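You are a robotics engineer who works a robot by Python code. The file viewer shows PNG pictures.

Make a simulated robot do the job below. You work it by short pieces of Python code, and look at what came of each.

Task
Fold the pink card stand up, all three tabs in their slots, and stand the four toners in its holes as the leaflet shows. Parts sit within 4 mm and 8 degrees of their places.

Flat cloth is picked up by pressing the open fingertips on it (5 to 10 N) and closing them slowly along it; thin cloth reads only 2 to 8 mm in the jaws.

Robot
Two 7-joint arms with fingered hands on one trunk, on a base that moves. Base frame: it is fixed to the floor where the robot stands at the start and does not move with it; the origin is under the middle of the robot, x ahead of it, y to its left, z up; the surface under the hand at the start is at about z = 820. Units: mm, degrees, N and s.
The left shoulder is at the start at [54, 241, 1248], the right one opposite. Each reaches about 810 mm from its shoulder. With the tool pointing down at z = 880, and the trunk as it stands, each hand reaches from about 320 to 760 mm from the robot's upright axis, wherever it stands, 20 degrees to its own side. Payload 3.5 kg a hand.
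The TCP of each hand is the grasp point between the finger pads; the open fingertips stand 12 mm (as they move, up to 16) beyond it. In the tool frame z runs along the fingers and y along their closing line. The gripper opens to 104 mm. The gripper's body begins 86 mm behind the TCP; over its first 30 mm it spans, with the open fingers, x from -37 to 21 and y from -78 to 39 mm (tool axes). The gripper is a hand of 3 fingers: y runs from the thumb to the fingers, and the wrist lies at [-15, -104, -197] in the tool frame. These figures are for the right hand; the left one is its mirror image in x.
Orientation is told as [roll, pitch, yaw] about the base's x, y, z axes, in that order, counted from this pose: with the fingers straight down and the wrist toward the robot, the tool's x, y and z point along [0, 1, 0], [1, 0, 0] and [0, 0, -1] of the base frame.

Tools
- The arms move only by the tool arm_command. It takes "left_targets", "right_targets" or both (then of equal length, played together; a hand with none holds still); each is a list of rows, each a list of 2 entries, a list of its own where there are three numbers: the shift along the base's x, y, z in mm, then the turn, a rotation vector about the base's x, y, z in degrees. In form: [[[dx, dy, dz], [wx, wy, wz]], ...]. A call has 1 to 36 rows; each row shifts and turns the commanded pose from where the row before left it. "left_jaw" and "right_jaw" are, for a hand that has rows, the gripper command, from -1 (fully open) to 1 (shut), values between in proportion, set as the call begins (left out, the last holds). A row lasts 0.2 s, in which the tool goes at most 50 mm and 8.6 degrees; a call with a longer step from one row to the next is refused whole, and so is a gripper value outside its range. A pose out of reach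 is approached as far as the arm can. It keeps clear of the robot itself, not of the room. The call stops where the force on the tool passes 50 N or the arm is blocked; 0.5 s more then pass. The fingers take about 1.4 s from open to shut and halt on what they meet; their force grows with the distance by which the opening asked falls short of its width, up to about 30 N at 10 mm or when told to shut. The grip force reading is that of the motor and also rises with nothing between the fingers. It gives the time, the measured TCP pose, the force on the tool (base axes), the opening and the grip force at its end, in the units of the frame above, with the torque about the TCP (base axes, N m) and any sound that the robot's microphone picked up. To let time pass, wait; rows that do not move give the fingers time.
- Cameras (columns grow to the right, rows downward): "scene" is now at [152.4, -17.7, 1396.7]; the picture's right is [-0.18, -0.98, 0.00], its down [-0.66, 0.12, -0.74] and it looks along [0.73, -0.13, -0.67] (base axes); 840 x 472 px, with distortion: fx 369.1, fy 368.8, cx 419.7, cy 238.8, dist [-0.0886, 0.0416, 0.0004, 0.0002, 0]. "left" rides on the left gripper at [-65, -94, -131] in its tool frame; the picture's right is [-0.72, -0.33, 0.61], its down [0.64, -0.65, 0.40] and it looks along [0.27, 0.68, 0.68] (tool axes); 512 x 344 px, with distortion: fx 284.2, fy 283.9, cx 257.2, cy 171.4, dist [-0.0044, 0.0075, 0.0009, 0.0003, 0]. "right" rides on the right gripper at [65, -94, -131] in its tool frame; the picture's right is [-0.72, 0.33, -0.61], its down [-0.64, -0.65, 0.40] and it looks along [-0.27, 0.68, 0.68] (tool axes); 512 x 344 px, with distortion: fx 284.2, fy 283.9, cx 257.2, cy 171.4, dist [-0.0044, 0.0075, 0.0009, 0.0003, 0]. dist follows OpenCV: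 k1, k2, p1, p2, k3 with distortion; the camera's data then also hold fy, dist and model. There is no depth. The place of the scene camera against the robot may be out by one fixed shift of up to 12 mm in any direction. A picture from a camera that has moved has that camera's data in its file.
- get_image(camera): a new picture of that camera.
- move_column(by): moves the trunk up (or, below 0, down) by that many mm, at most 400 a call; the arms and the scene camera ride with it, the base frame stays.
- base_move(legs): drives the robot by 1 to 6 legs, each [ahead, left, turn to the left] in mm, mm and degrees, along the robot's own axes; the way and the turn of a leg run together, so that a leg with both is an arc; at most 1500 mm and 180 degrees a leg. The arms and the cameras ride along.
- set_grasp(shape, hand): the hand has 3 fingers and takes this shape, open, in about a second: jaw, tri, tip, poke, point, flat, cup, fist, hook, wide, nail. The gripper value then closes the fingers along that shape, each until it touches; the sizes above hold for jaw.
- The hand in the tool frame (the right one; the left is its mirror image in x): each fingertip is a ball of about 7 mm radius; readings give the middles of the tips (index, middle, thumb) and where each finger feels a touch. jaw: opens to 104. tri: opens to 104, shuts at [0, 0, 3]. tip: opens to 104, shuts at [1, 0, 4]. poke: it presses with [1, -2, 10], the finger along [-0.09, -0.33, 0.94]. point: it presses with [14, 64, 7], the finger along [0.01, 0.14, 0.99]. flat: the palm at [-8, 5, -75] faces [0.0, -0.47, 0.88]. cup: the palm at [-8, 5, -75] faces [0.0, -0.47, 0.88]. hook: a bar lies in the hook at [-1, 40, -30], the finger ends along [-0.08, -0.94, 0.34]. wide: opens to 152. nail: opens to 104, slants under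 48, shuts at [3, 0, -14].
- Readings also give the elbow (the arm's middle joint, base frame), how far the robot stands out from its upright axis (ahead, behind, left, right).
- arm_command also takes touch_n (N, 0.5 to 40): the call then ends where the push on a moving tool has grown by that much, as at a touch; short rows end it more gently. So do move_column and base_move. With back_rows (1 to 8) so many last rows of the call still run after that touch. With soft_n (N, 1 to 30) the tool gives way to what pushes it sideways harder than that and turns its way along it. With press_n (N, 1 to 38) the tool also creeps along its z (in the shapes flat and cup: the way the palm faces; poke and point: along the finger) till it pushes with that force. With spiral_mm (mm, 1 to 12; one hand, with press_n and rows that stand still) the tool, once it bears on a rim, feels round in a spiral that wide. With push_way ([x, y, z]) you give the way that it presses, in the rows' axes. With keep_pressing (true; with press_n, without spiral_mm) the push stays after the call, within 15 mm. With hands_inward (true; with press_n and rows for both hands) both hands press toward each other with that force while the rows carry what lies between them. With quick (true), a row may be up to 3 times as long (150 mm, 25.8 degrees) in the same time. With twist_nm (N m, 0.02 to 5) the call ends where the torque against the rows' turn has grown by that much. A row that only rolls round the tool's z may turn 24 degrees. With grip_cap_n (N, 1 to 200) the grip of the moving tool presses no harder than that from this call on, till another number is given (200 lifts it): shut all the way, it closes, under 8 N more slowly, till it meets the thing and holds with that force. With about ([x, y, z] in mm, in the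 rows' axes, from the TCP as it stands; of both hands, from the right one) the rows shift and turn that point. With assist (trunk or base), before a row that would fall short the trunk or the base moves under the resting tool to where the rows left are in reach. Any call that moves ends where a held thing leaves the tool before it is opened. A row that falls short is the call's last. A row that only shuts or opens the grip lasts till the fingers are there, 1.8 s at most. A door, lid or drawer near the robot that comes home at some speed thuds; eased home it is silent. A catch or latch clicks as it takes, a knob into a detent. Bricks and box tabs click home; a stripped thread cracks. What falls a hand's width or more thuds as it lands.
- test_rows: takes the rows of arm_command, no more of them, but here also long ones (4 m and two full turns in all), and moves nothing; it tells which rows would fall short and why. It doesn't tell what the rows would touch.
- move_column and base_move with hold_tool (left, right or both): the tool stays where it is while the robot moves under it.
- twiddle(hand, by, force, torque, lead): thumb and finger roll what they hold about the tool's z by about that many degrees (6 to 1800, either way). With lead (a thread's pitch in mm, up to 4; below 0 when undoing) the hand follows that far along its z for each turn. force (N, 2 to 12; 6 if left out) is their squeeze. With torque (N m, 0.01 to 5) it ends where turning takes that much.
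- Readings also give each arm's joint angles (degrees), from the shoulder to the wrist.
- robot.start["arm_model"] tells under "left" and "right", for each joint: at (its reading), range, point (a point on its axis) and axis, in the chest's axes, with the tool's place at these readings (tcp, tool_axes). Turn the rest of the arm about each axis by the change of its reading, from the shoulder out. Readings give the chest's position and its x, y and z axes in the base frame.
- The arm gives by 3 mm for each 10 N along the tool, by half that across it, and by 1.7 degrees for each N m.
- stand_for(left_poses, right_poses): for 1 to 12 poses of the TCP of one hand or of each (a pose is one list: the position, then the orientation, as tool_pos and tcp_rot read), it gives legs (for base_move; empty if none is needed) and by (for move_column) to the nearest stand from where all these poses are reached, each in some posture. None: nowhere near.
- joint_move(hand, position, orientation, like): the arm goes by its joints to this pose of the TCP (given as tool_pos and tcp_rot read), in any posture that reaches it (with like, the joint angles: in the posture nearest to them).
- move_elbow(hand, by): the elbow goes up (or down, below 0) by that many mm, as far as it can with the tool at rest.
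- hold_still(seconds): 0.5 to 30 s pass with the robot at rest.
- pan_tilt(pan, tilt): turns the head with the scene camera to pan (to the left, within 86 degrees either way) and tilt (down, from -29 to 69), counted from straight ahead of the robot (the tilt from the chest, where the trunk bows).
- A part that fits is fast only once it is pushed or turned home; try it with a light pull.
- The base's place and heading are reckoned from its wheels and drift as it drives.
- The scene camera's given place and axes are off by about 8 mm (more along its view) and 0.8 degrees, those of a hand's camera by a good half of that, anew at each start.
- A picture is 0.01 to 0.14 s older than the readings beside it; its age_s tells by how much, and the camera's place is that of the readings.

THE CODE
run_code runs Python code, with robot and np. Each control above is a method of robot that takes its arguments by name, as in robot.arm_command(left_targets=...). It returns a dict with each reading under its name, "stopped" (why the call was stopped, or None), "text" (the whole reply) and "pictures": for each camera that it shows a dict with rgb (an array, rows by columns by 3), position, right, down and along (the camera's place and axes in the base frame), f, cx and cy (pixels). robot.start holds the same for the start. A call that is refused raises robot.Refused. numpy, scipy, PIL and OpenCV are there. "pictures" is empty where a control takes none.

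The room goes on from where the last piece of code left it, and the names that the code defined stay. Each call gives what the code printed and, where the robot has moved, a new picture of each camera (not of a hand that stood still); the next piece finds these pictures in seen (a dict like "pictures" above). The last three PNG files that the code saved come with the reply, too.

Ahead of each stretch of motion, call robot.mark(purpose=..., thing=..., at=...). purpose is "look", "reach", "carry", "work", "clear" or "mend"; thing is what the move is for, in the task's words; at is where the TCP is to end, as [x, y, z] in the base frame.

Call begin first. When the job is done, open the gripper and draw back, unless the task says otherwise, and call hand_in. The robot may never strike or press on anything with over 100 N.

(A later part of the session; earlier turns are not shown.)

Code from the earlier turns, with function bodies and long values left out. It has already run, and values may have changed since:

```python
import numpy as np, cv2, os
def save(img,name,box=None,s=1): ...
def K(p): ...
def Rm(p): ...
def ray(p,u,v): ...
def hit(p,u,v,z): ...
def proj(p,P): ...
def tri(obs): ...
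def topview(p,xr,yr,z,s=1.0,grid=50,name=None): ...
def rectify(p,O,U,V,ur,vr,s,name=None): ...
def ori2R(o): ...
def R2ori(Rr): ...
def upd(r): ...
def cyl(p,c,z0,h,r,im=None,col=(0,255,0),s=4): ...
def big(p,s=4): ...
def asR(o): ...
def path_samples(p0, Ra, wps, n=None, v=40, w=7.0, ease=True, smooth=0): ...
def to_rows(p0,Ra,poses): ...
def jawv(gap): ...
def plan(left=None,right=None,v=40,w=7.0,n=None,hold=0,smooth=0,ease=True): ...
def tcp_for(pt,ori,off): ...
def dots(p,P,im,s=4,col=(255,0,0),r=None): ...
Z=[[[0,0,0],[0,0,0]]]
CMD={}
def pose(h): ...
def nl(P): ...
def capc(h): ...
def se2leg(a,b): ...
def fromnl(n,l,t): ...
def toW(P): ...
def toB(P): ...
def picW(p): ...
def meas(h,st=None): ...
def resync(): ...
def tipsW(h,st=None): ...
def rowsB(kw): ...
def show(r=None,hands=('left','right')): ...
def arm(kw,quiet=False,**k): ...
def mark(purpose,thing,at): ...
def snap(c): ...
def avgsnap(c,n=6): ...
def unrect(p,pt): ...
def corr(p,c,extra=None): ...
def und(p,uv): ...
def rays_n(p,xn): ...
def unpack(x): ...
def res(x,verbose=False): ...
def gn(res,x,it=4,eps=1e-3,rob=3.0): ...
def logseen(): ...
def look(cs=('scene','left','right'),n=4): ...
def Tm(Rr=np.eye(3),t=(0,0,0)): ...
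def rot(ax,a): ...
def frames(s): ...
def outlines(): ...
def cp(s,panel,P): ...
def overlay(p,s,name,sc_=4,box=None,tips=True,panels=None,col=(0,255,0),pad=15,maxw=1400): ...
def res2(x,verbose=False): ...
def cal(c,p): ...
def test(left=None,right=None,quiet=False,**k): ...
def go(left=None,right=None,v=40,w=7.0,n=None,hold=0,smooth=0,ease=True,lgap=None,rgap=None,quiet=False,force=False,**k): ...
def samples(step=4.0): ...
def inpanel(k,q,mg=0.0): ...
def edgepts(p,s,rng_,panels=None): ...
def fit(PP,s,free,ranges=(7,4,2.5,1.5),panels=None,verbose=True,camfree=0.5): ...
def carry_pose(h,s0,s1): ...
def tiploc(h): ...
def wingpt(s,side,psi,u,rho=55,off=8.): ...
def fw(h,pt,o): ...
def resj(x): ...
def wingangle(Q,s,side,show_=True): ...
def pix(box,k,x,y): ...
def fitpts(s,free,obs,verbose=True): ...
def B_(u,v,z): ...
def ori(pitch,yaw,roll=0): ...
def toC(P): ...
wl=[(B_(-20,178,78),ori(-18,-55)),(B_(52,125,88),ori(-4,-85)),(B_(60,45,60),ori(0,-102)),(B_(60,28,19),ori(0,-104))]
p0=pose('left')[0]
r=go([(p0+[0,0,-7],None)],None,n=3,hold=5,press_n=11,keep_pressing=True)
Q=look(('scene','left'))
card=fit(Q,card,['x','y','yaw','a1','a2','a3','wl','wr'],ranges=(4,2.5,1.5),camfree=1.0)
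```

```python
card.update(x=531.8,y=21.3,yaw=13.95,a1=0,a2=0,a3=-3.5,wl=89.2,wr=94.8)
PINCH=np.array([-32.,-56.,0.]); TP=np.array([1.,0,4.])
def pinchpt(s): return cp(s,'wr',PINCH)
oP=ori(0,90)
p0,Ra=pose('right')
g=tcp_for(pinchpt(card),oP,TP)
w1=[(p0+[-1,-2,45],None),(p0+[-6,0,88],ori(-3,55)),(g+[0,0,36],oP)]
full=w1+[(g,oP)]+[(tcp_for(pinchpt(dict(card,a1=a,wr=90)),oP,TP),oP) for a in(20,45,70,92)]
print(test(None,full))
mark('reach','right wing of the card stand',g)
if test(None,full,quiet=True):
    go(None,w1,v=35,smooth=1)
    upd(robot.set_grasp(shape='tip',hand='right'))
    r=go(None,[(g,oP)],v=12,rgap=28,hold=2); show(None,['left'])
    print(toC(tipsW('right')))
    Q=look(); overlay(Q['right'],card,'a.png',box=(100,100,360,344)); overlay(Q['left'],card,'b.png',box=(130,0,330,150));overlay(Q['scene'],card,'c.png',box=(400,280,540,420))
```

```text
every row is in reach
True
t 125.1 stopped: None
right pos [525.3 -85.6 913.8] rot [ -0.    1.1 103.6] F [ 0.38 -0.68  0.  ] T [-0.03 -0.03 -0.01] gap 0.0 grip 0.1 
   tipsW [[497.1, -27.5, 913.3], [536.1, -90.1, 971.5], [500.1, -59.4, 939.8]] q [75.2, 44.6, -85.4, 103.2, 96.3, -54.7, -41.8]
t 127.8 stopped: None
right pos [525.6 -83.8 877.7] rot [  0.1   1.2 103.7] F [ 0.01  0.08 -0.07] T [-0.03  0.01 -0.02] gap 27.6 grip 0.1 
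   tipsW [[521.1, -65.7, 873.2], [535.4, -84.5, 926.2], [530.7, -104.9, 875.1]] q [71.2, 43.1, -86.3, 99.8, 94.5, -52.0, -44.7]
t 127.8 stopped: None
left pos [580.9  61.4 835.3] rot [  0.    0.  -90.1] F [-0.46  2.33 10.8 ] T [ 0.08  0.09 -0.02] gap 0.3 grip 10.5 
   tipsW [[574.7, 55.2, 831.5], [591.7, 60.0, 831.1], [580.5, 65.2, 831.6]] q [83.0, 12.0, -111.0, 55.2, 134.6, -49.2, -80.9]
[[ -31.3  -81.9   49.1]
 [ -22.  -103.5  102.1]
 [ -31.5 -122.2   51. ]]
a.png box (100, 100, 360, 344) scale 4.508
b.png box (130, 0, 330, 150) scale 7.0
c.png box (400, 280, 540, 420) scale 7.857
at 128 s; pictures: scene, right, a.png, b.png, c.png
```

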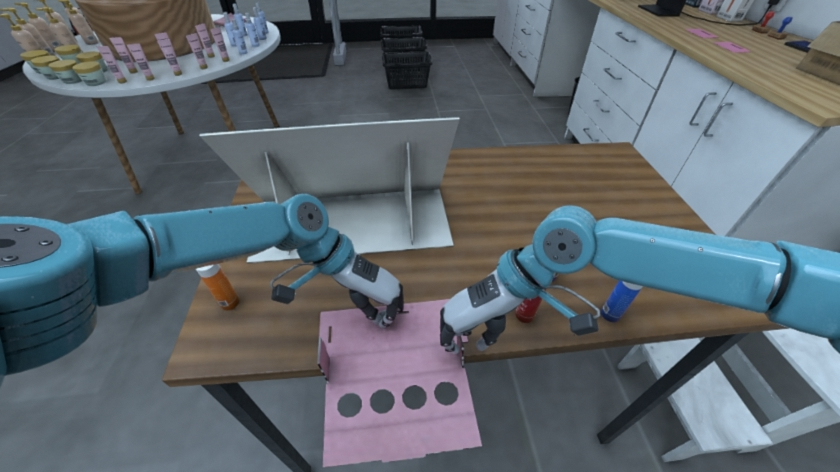

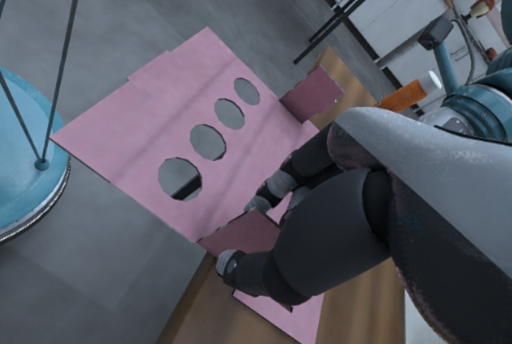

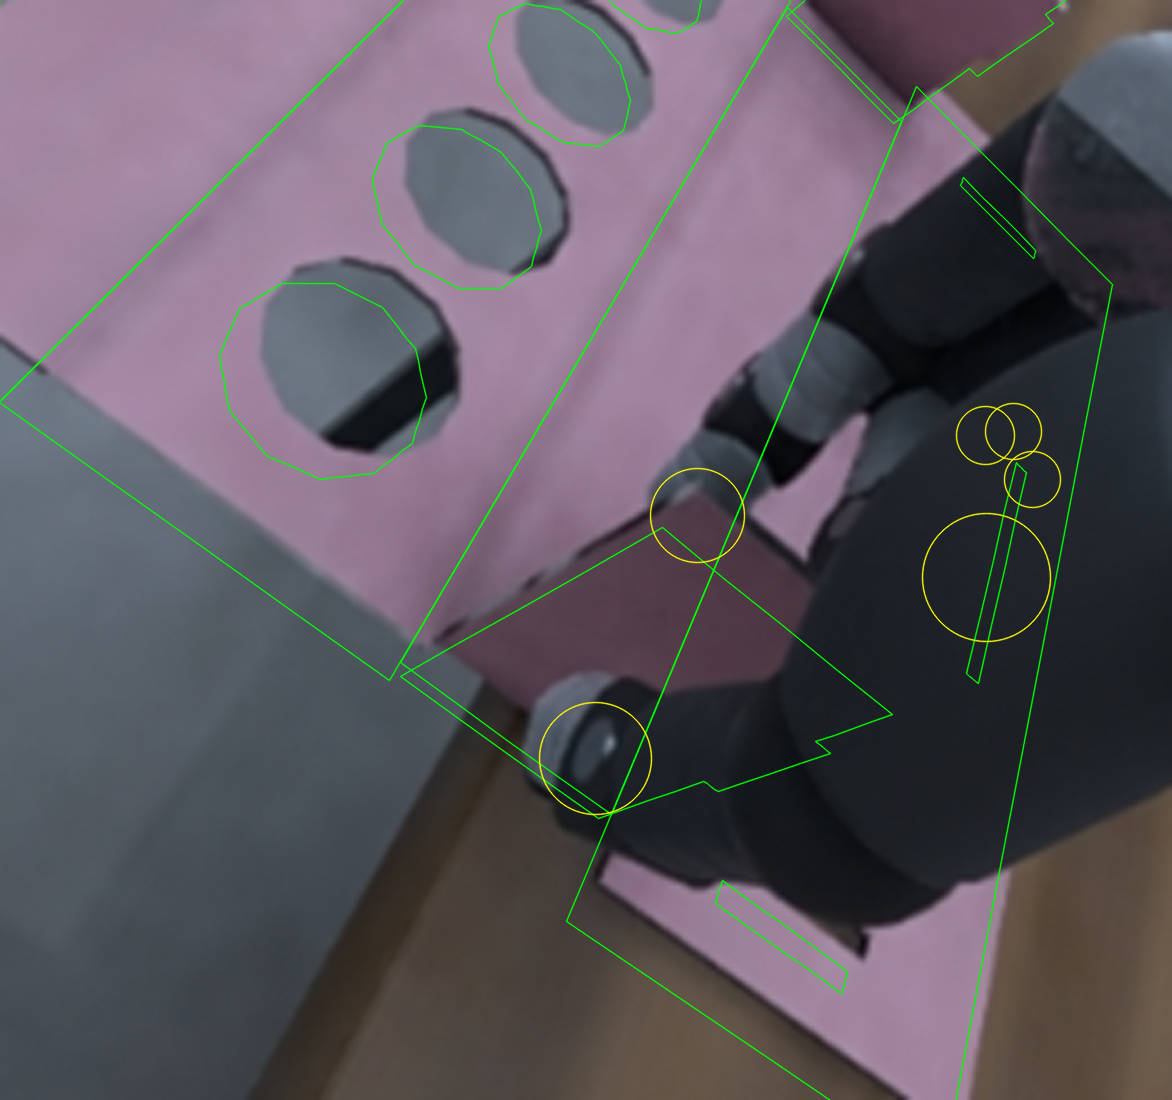

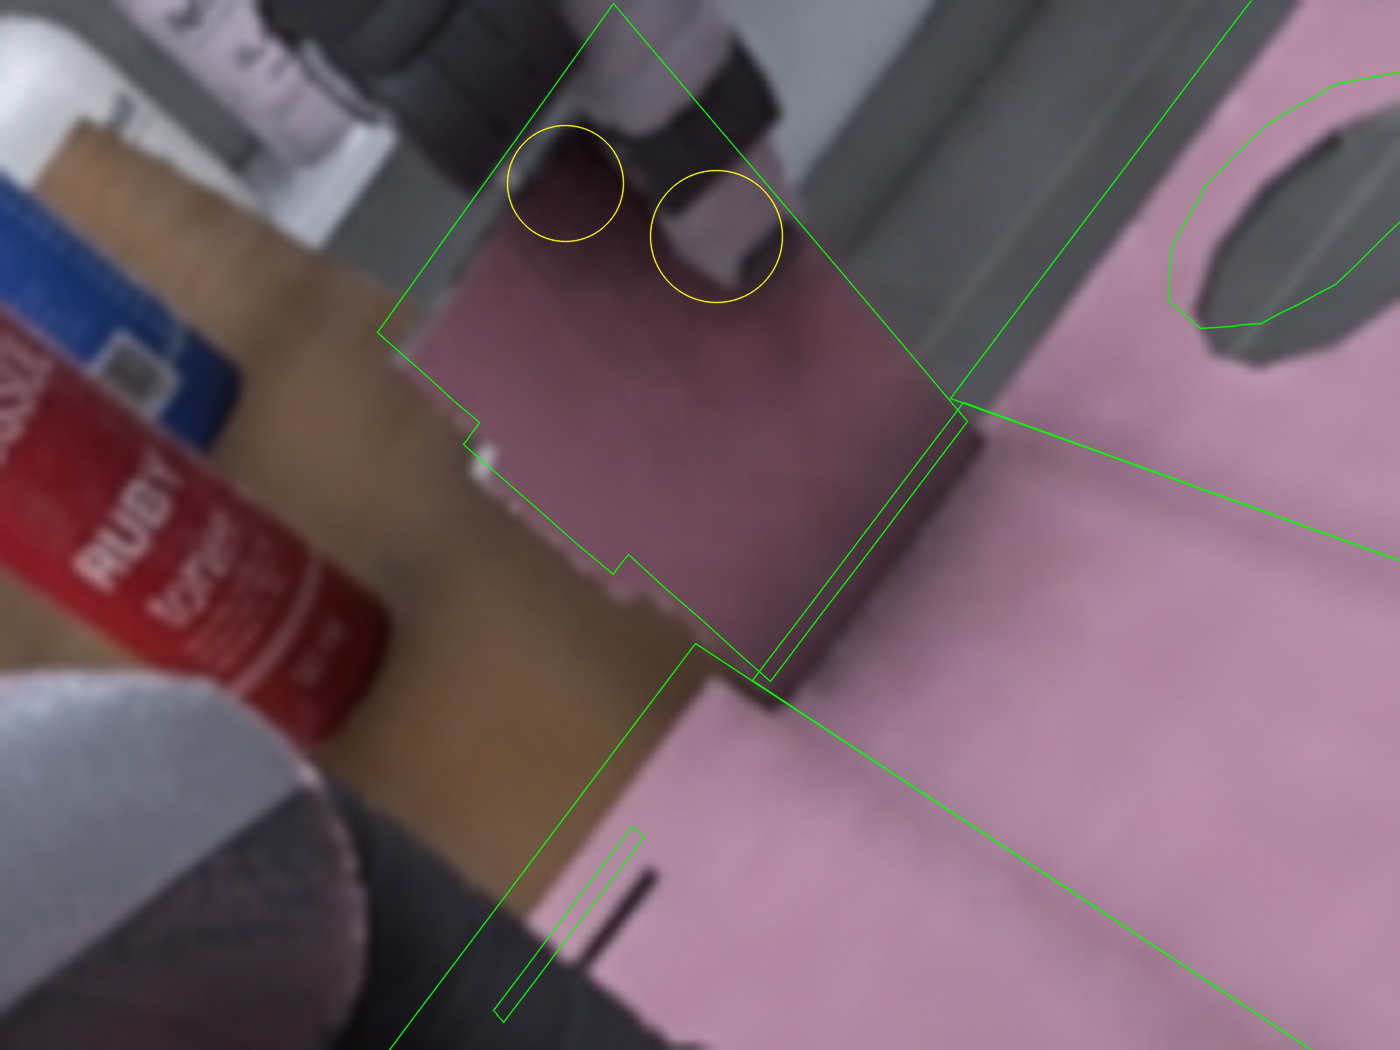

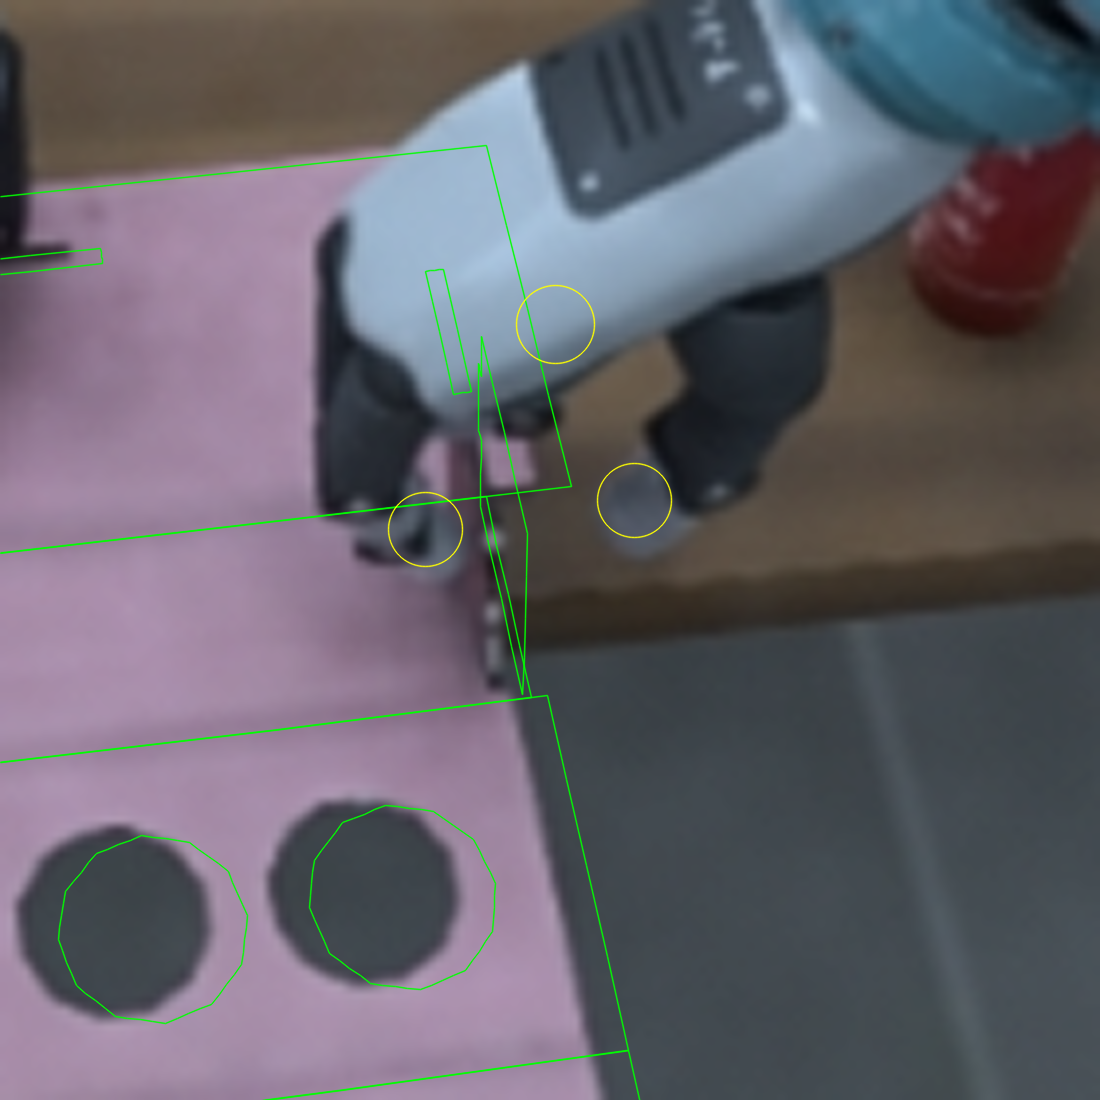

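```python
card=fit(Q,dict(card,x=531,y=28.3,yaw=13.7),['x','y','yaw','a1','a2','a3','wl','wr'],ranges=(6,4,2.5,1.5),camfree=1.0)
print(toC(tipsW('right')),toC(tipsW('left')),toC(pinchpt(card)))
overlay(Q['right'],card,'a.png');overlay(Q['scene'],card,'c.png');
```

```text
{'x': 531.7, 'y': 28.9, 'yaw': 13.9, 'a1': 0.4, 'a2': -0.8, 'a3': 0.5, 'wl': 88.4, 'wr': 94.6, 'z': 0} n {'scene': 299, 'left': 102, 'right': 263} med 0.22 ex [[-0.6, -0.6, 1.1], [0.3, 1.2, -0.4], [0.1, 0.1, 1.1]]
[[ -32.9  -89.3   49.1]
 [ -23.6 -111.   102.1]
 [ -33.1 -129.6   51. ]] [[48.  15.2  7.4]
 [65.7 15.8  7. ]
 [56.1 23.5  7.5]] [-31.6 -99.9  54.7]
a.png box (32, 11, 362, 344) scale 3.303
c.png box (302, 282, 496, 472) scale 5.789
at 128 s; pictures: a.png, c.png
```

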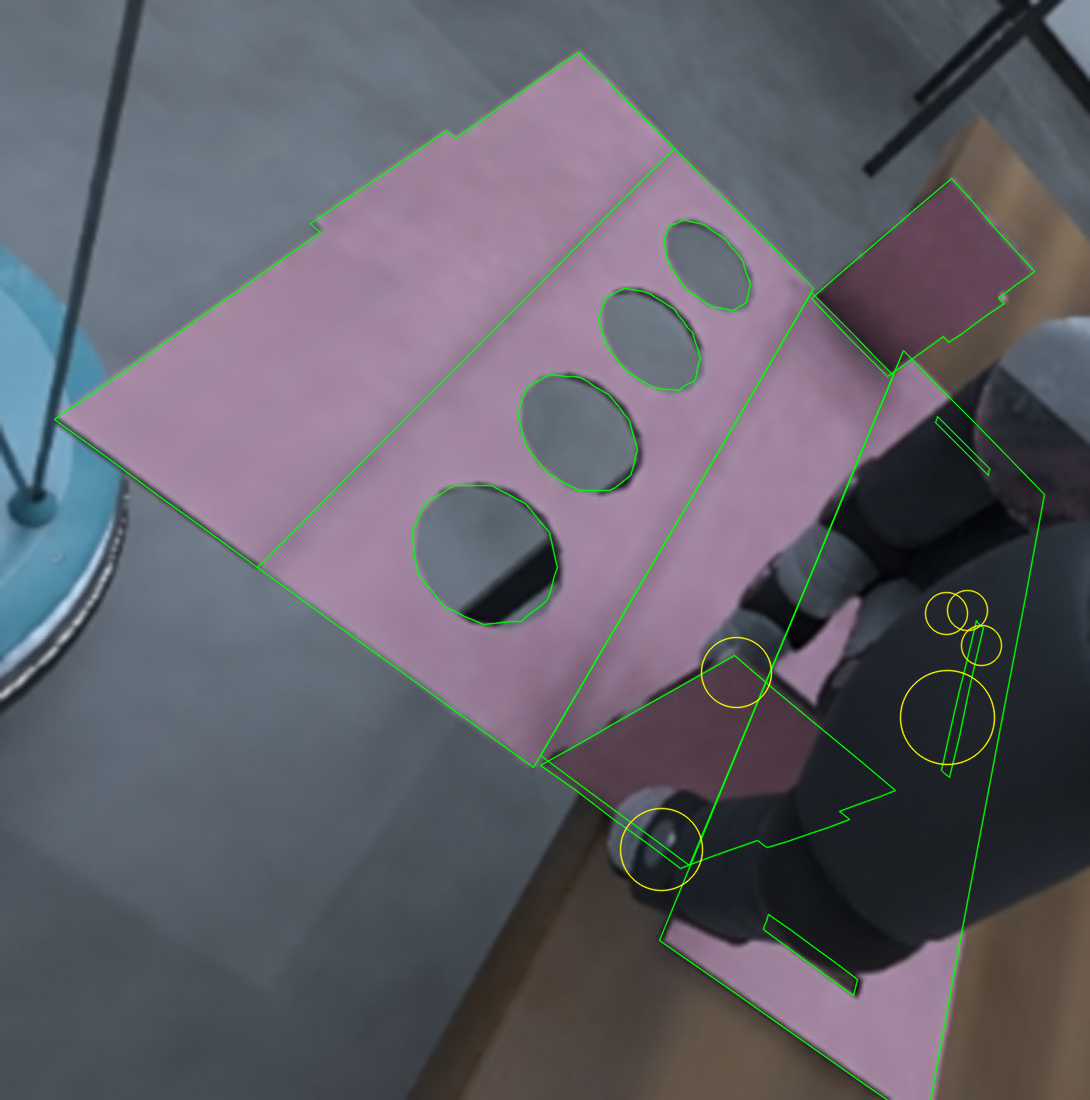

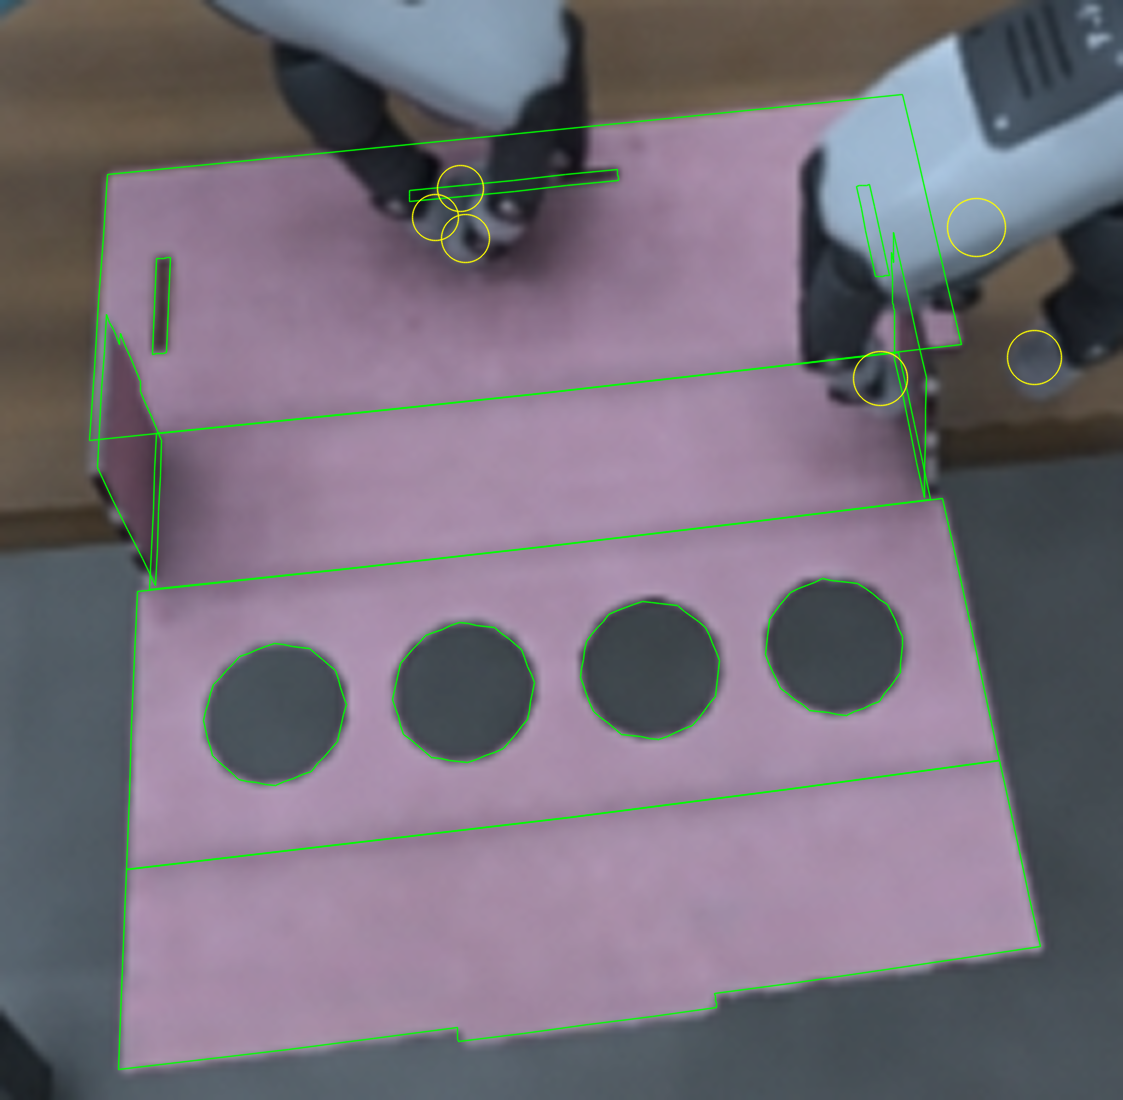

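```python
CMD['right']=meas('right')
card.update(a1=0,a2=0,a3=-3,wl=89)
mid=tipsW('right')[[0,2]].mean(0); d=cp(card,'wr',[-32,-55,0])-mid; print(d)
p0,Ra=pose('right')
mark('reach','right wing of the card stand',p0+d)
go(None,[(p0+d,oP)],n=2,quiet=True)
r=arm(dict(right_targets=Z*6,right_jaw=1),grip_cap_n=14); show(None,['left'])
print(toC(tipsW('right')))
Q=look()
card=fit(Q,card,['x','y','yaw','a1','a2','a3','wl','wr'],ranges=(4,2.5,1.5),camfree=1.0)
overlay(Q['right'],card,'a.png',box=(150,130,360,344)); overlay(Q['left'],card,'b.png',box=(130,0,330,150));
```

```text
[-1.30335714  9.46349175  3.49118134]
t 130.9 stopped: None
right pos [524.1 -74.7 881.4] rot [ -0.2   0.2 104.2] F [0.13 0.02 0.22] T [ 0.    0.02 -0.01] gap 0.0 grip 13.6 
   tipsW [[521.9, -70.2, 877.8], [533.5, -76.1, 938.6], [526.2, -81.4, 878.9]] q [71.2, 42.1, -85.8, 99.6, 94.8, -51.8, -44.7]
   touchW [[523.1, -74.1, 877.3], None, [524.6, -76.7, 877.9]]
t 130.9 stopped: None
left pos [580.7  61.1 835.3] rot [  0.    0.  -90.2] F [-1.93  2.11 11.4 ] T [0.04 0.11 0.04] gap 0.3 grip 9.8 
   tipsW [[574.5, 54.9, 831.5], [591.5, 59.7, 831.1], [580.3, 64.9, 831.6]] q [83.0, 12.0, -111.0, 55.2, 134.6, -49.2, -80.9]
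[[ -33.3  -93.8   53.7]
 [ -23.4 -102.4  114.5]
 [ -31.8 -105.7   54.8]]
{'x': 531.7, 'y': 29.3, 'yaw': 13.7, 'a1': 0.7, 'a2': -0.7, 'a3': 0.3, 'wl': 87.8, 'wr': 95.4, 'z': 0} n {'scene': 291, 'left': 122, 'right': 253} med 0.22 ex [[-0.7, -1.2, 1.0], [-0.0, 0.5, -0.4], [0.6, -0.1, 0.8]]
a.png box (150, 130, 360, 344) scale 5.14
b.png box (130, 0, 330, 150) scale 7.0
at 131 s; pictures: scene, right, a.png, b.png
```

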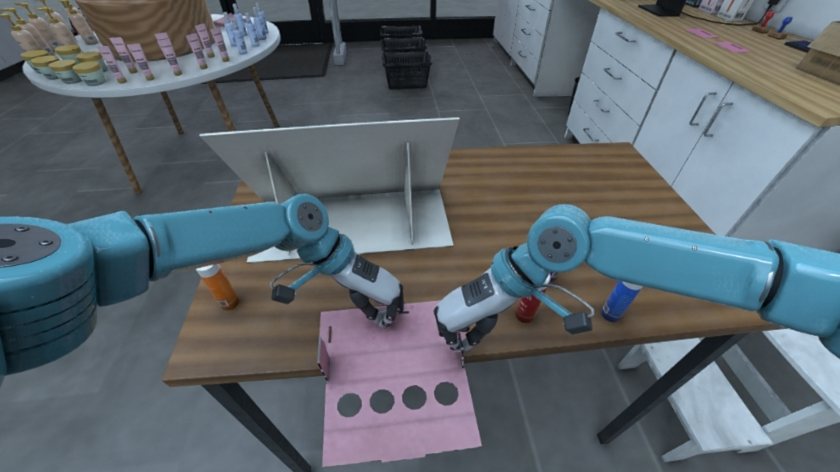

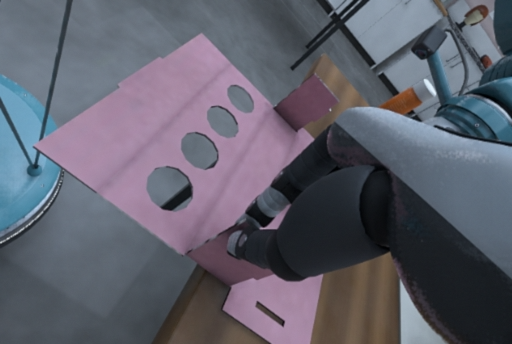

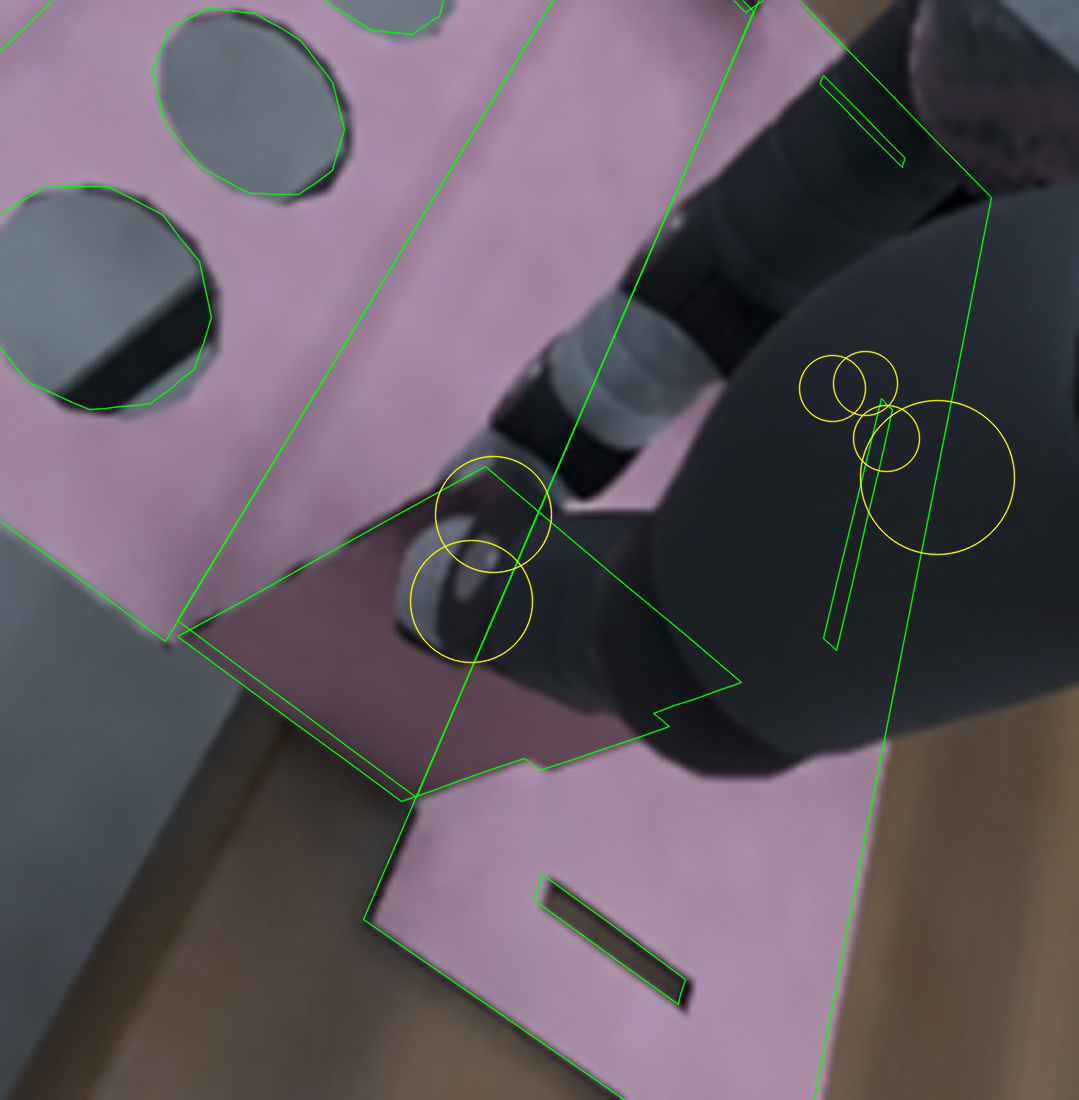

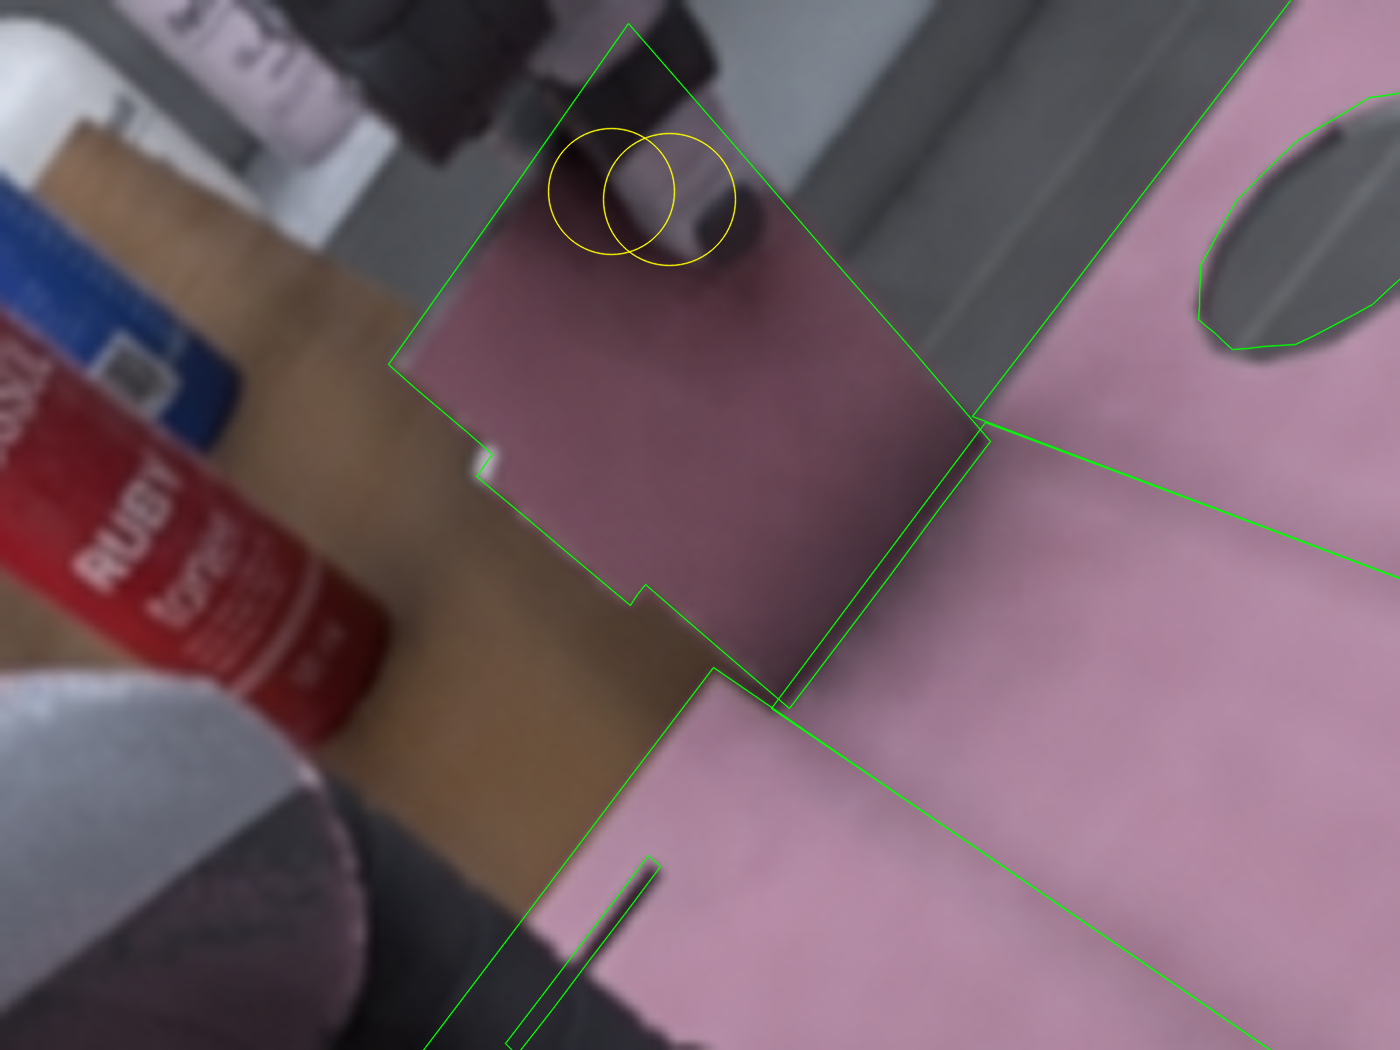

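```python
card.update(x=531.7,y=29.0,yaw=13.8,a1=0,a2=0,a3=-2,wl=89,wr=95)
pm,Ra=meas('right'); tc=np.array([523.85,-75.4,877.6]); TP=Ra.T@(tc-pm)
M=frames(card)['wr']; PINCH=(tc-M[:3,3])@M[:3,:3]; print(TP,PINCH); PINCH[2]=0
def lever(a,wr_,s=None): return (tcp_for(pinchpt(dict(s or card,a1=a,wr=wr_)),oP,TP),oP)
wr=[lever(a,95-5*a/45) for a in np.linspace(5,45,9)]
mark('work','back wall of the card stand',wr[-1][0])
r=go(None,wr,n=10,hold=2,touch_n=10); show(None,['left'])
Q=look()
c1=fit(Q,dict(card,a1=44,wr=90,a2=-2),['x','y','yaw','a1','a2','a3','wl','wr'],ranges=(12,8,5,3,1.5),camfree=1.0)
overlay(Q['right'],c1,'a.png'); overlay(Q['left'],c1,'b.png');overlay(Q['scene'],c1,'c.png');
```

```text
[ 0.41586994 -0.63655589  3.80081666] [-32.52629707 -55.01731841   0.09134115]
t 133.7 stopped: None
right pos [572.4 -68.7 887.4] rot [ -0.2   0.3 104.2] F [-1.41 -1.97 -3.26] T [ 0.02 -0.01 -0.02] gap 0.0 grip 14.4 
   tipsW [[570.3, -65.0, 883.6], [581.5, -69.4, 946.2], [575.2, -76.7, 884.3]] q [73.4, 37.0, -83.9, 86.8, 101.3, -56.1, -53.4]
   touchW [[571.4, -68.3, 882.9], None, [573.1, -72.0, 882.9]]
t 133.7 stopped: None
left pos [582.6  61.5 834.5] rot [  0.2  -0.2 -90. ] F [ 1.19  0.38 10.  ] T [ 0.01  0.04 -0.03] gap 0.3 grip 9.8 
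   tipsW [[576.6, 56.5, 830.5], [593.4, 60.0, 830.3], [584.1, 63.0, 832.9]] q [83.0, 12.0, -110.9, 55.1, 134.6, -49.1, -81.1]
{'x': 528.6, 'y': 25.3, 'yaw': 15.7, 'a1': 34.5, 'a2': 22.8, 'a3': -23.7, 'wl': 88.4, 'wr': 84.9, 'z': 0} n {'scene': 66, 'left': 8, 'right': 38} med 0.3 ex [[-0.2, -0.1, 2.8], [1.2, 0.4, -0.1], [-0.0, -0.3, -0.7]]
a.png box (35, 0, 331, 341) scale 3.226
b.png box (150, 0, 512, 344) scale 3.198
c.png box (295, 282, 503, 420) scale 6.731
at 134 s; pictures: scene, right, a.png, b.png, c.png
```

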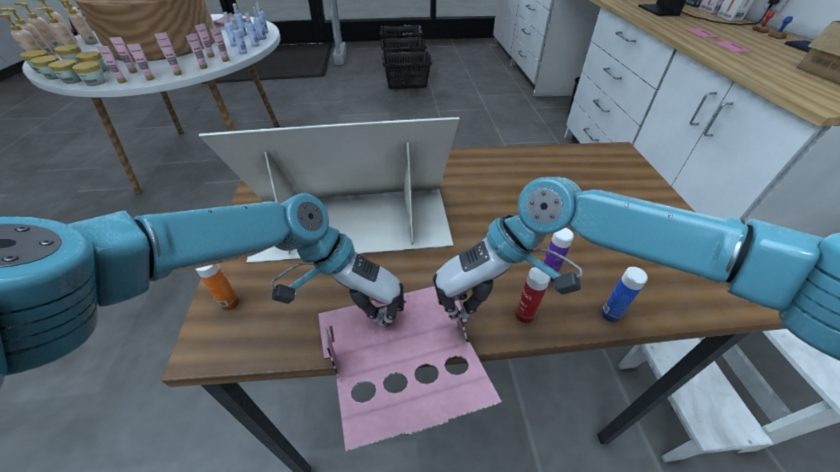

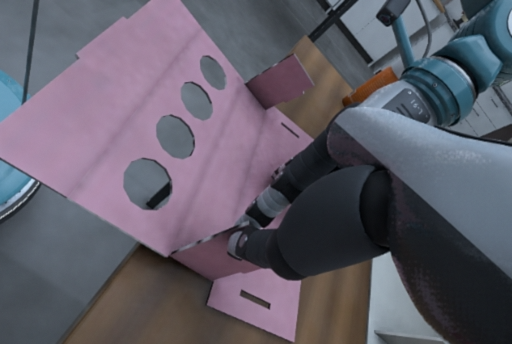

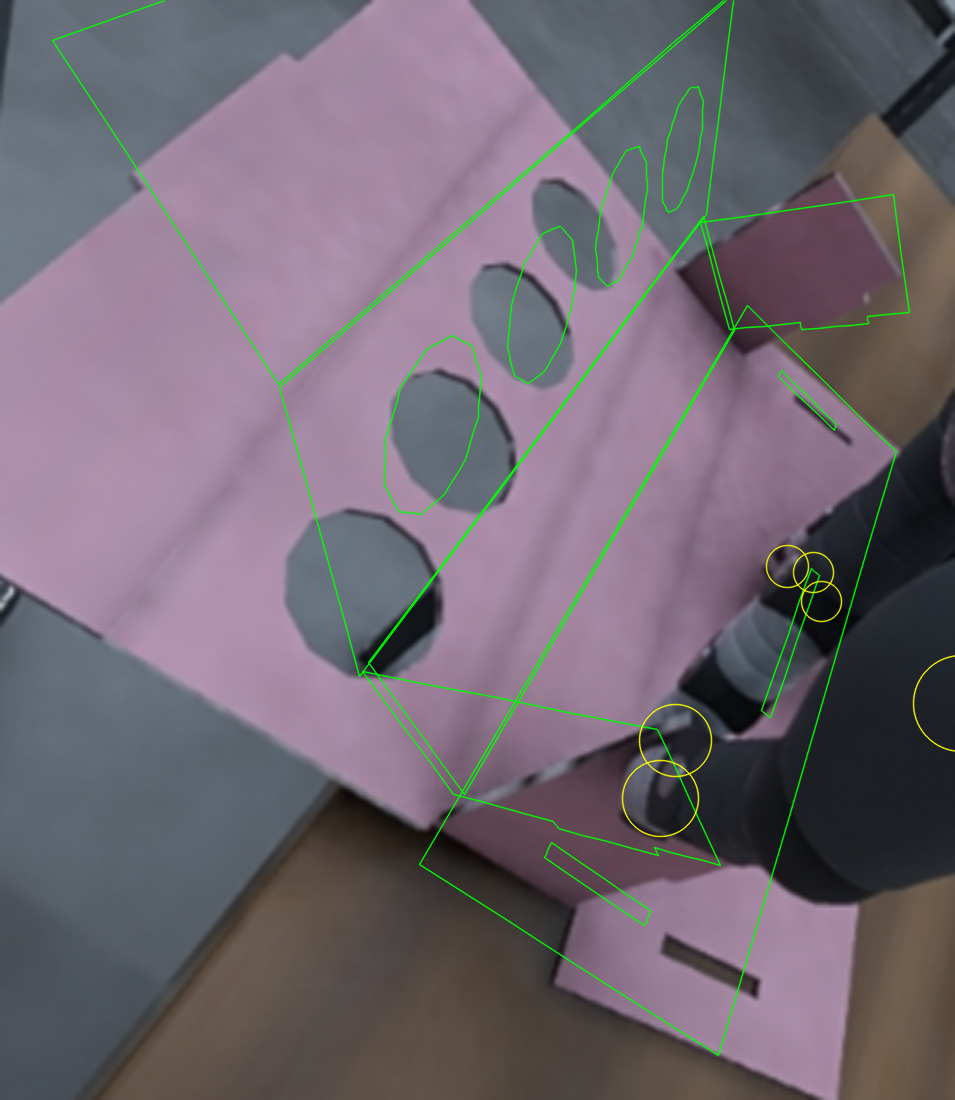

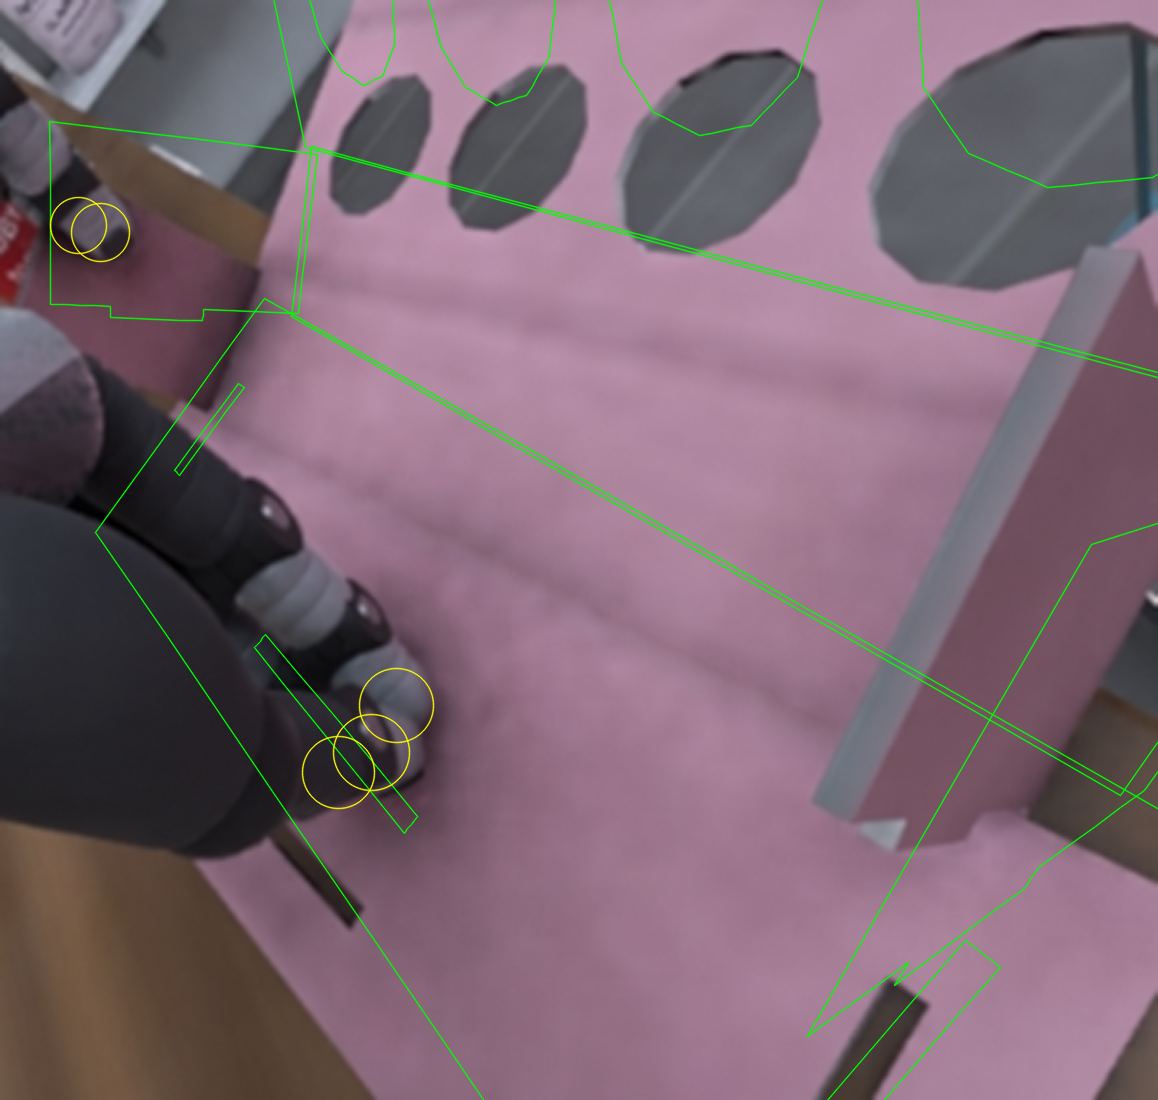

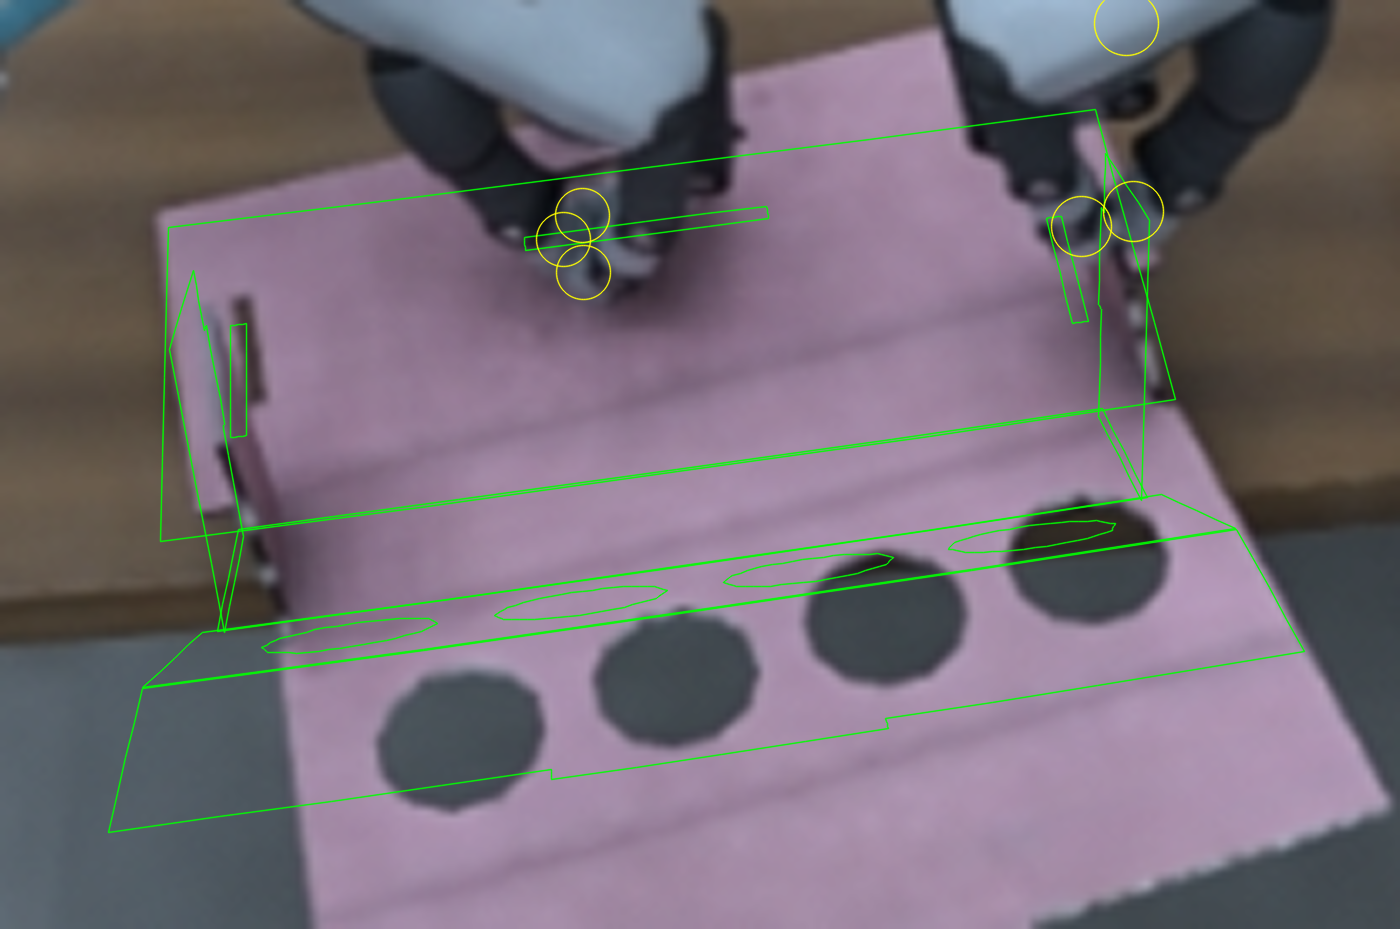

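```python
bS=(295,282,503,420); bR=(35,0,331,341)
ob=[(Q['scene'],'base',[88,122.7,1.3],pix(bS,6.731,157,212)),(Q['scene'],'base',[0,122.7,1.3],pix(bS,6.731,197,512)),
(Q['scene'],'top',[-36,71.7,1.3],pix(bS,6.731,461,740)),(Q['scene'],'top',[-36,-71.7,1.3],pix(bS,6.731,1089,562)),(Q['scene'],'front',[-44,-107.7,1.3],pix(bS,6.731,1390,803)),
(Q['right'],'base',[0,-122.7,1.3],pix(bR,3.226,557,980)),(Q['right'],'top',[0,-107.7,1.3],pix(bR,3.226,425,828)),(Q['right'],'top',[-36,-71.7,1.3],pix(bR,3.226,364,594)),(Q['right'],'wl',[-43.5,68,1.3],pix(bR,3.226,832,175))]
c1=fitpts(dict(card,x=550,yaw=21,a1=15,pitch=0,roll=0),['x','y','yaw','a1','a2','z','pitch','roll'],ob)
c1=fit(Q,dict(c1,wr=92),['x','y','yaw','a1','a2','a3','wl','wr','z','pitch','roll'],ranges=(5,3,1.5),camfree=0.7)
Q2=look()
c2=fit(Q2,c1,['x','y','yaw','a1','a2','a3','wl','wr','z','pitch','roll'],ranges=(5,3,1.5),camfree=0.7)
r=upd(robot.hold_still(seconds=0.6)); show(r)
card=c2; print(toC(tipsW('left')),toC(tipsW('right')))
overlay(Q2['right'],c2,'a.png'); overlay(Q2['left'],c2,'b.png');overlay(Q2['scene'],c2,'c.png');
```

```text
{'x': 552.9, 'y': 24.7, 'yaw': 23.5, 'a1': 13.2, 'a2': -1.0, 'z': -0.1, 'pitch': 0.1, 'roll': -0.4} [-0.3  0.1 -0.2  0.2  0.1 -0.5 -0.4 -0.9 -0.5  0.5 -0.8  0.8  0.7  0.2 -0.1 -0.4 -0.4 -0.4]
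{'x': 553.0, 'y': 24.1, 'yaw': 23.3, 'a1': 13.5, 'a2': -0.4, 'a3': -1.4, 'wl': 88.6, 'wr': 93.1, 'z': 1.0, 'pitch': 0.3, 'roll': -0.1} n {'scene': 287, 'left': 78, 'right': 277} med 0.19 ex [[-1.6, -0.2, 0.0], [-0.0, 1.6, -0.5], [0.2, 0.1, 0.2]]
{'x': 553.0, 'y': 24.1, 'yaw': 23.3, 'a1': 13.5, 'a2': -0.4, 'a3': -1.4, 'wl': 88.6, 'wr': 93.1, 'z': 1.0, 'pitch': 0.3, 'roll': -0.1} n {'scene': 286, 'left': 78, 'right': 274} med 0.19 ex [[-1.5, -0.2, 0.0], [-0.0, 1.6, -0.5], [0.2, 0.1, 0.2]]
t 134.3 stopped: None
left pos [582.5  61.4 834.5] rot [  0.2  -0.2 -90. ] F [ 1.69  1.12 11.26] T [ 0.06  0.03 -0.02] gap 0.3 grip 10.2 
   tipsW [[576.5, 56.5, 830.5], [593.3, 60.0, 830.3], [584.0, 62.9, 832.9]] q [83.0, 12.0, -110.9, 55.0, 134.6, -49.2, -81.0]
right pos [572.2 -68.5 887.2] rot [ -0.2   0.3 104.2] F [-1.08 -1.28 -4.08] T [-0.05  0.03 -0.02] gap 0.0 grip 14.1 
   tipsW [[567.8, -64.5, 882.7], [582.0, -68.2, 946.4], [573.5, -75.2, 883.1]] q [73.4, 37.0, -84.0, 86.8, 101.2, -56.0, -53.4]
   touchW [[569.0, -69.7, 882.9], None, [572.0, -71.5, 883.6]]
[[34.4 20.4  5.6]
 [51.2 17.   5.5]
 [43.8 23.3  8. ]] [[-21.6 -87.4  57.2]
 [-10.4 -96.6 121. ]
 [-20.6 -99.4  57.7]]
a.png box (0, 0, 330, 344) scale 3.198
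b.png box (130, 0, 512, 344) scale 3.198
c.png box (303, 266, 515, 463) scale 5.584
at 134 s; pictures: scene, a.png, b.png, c.png
```

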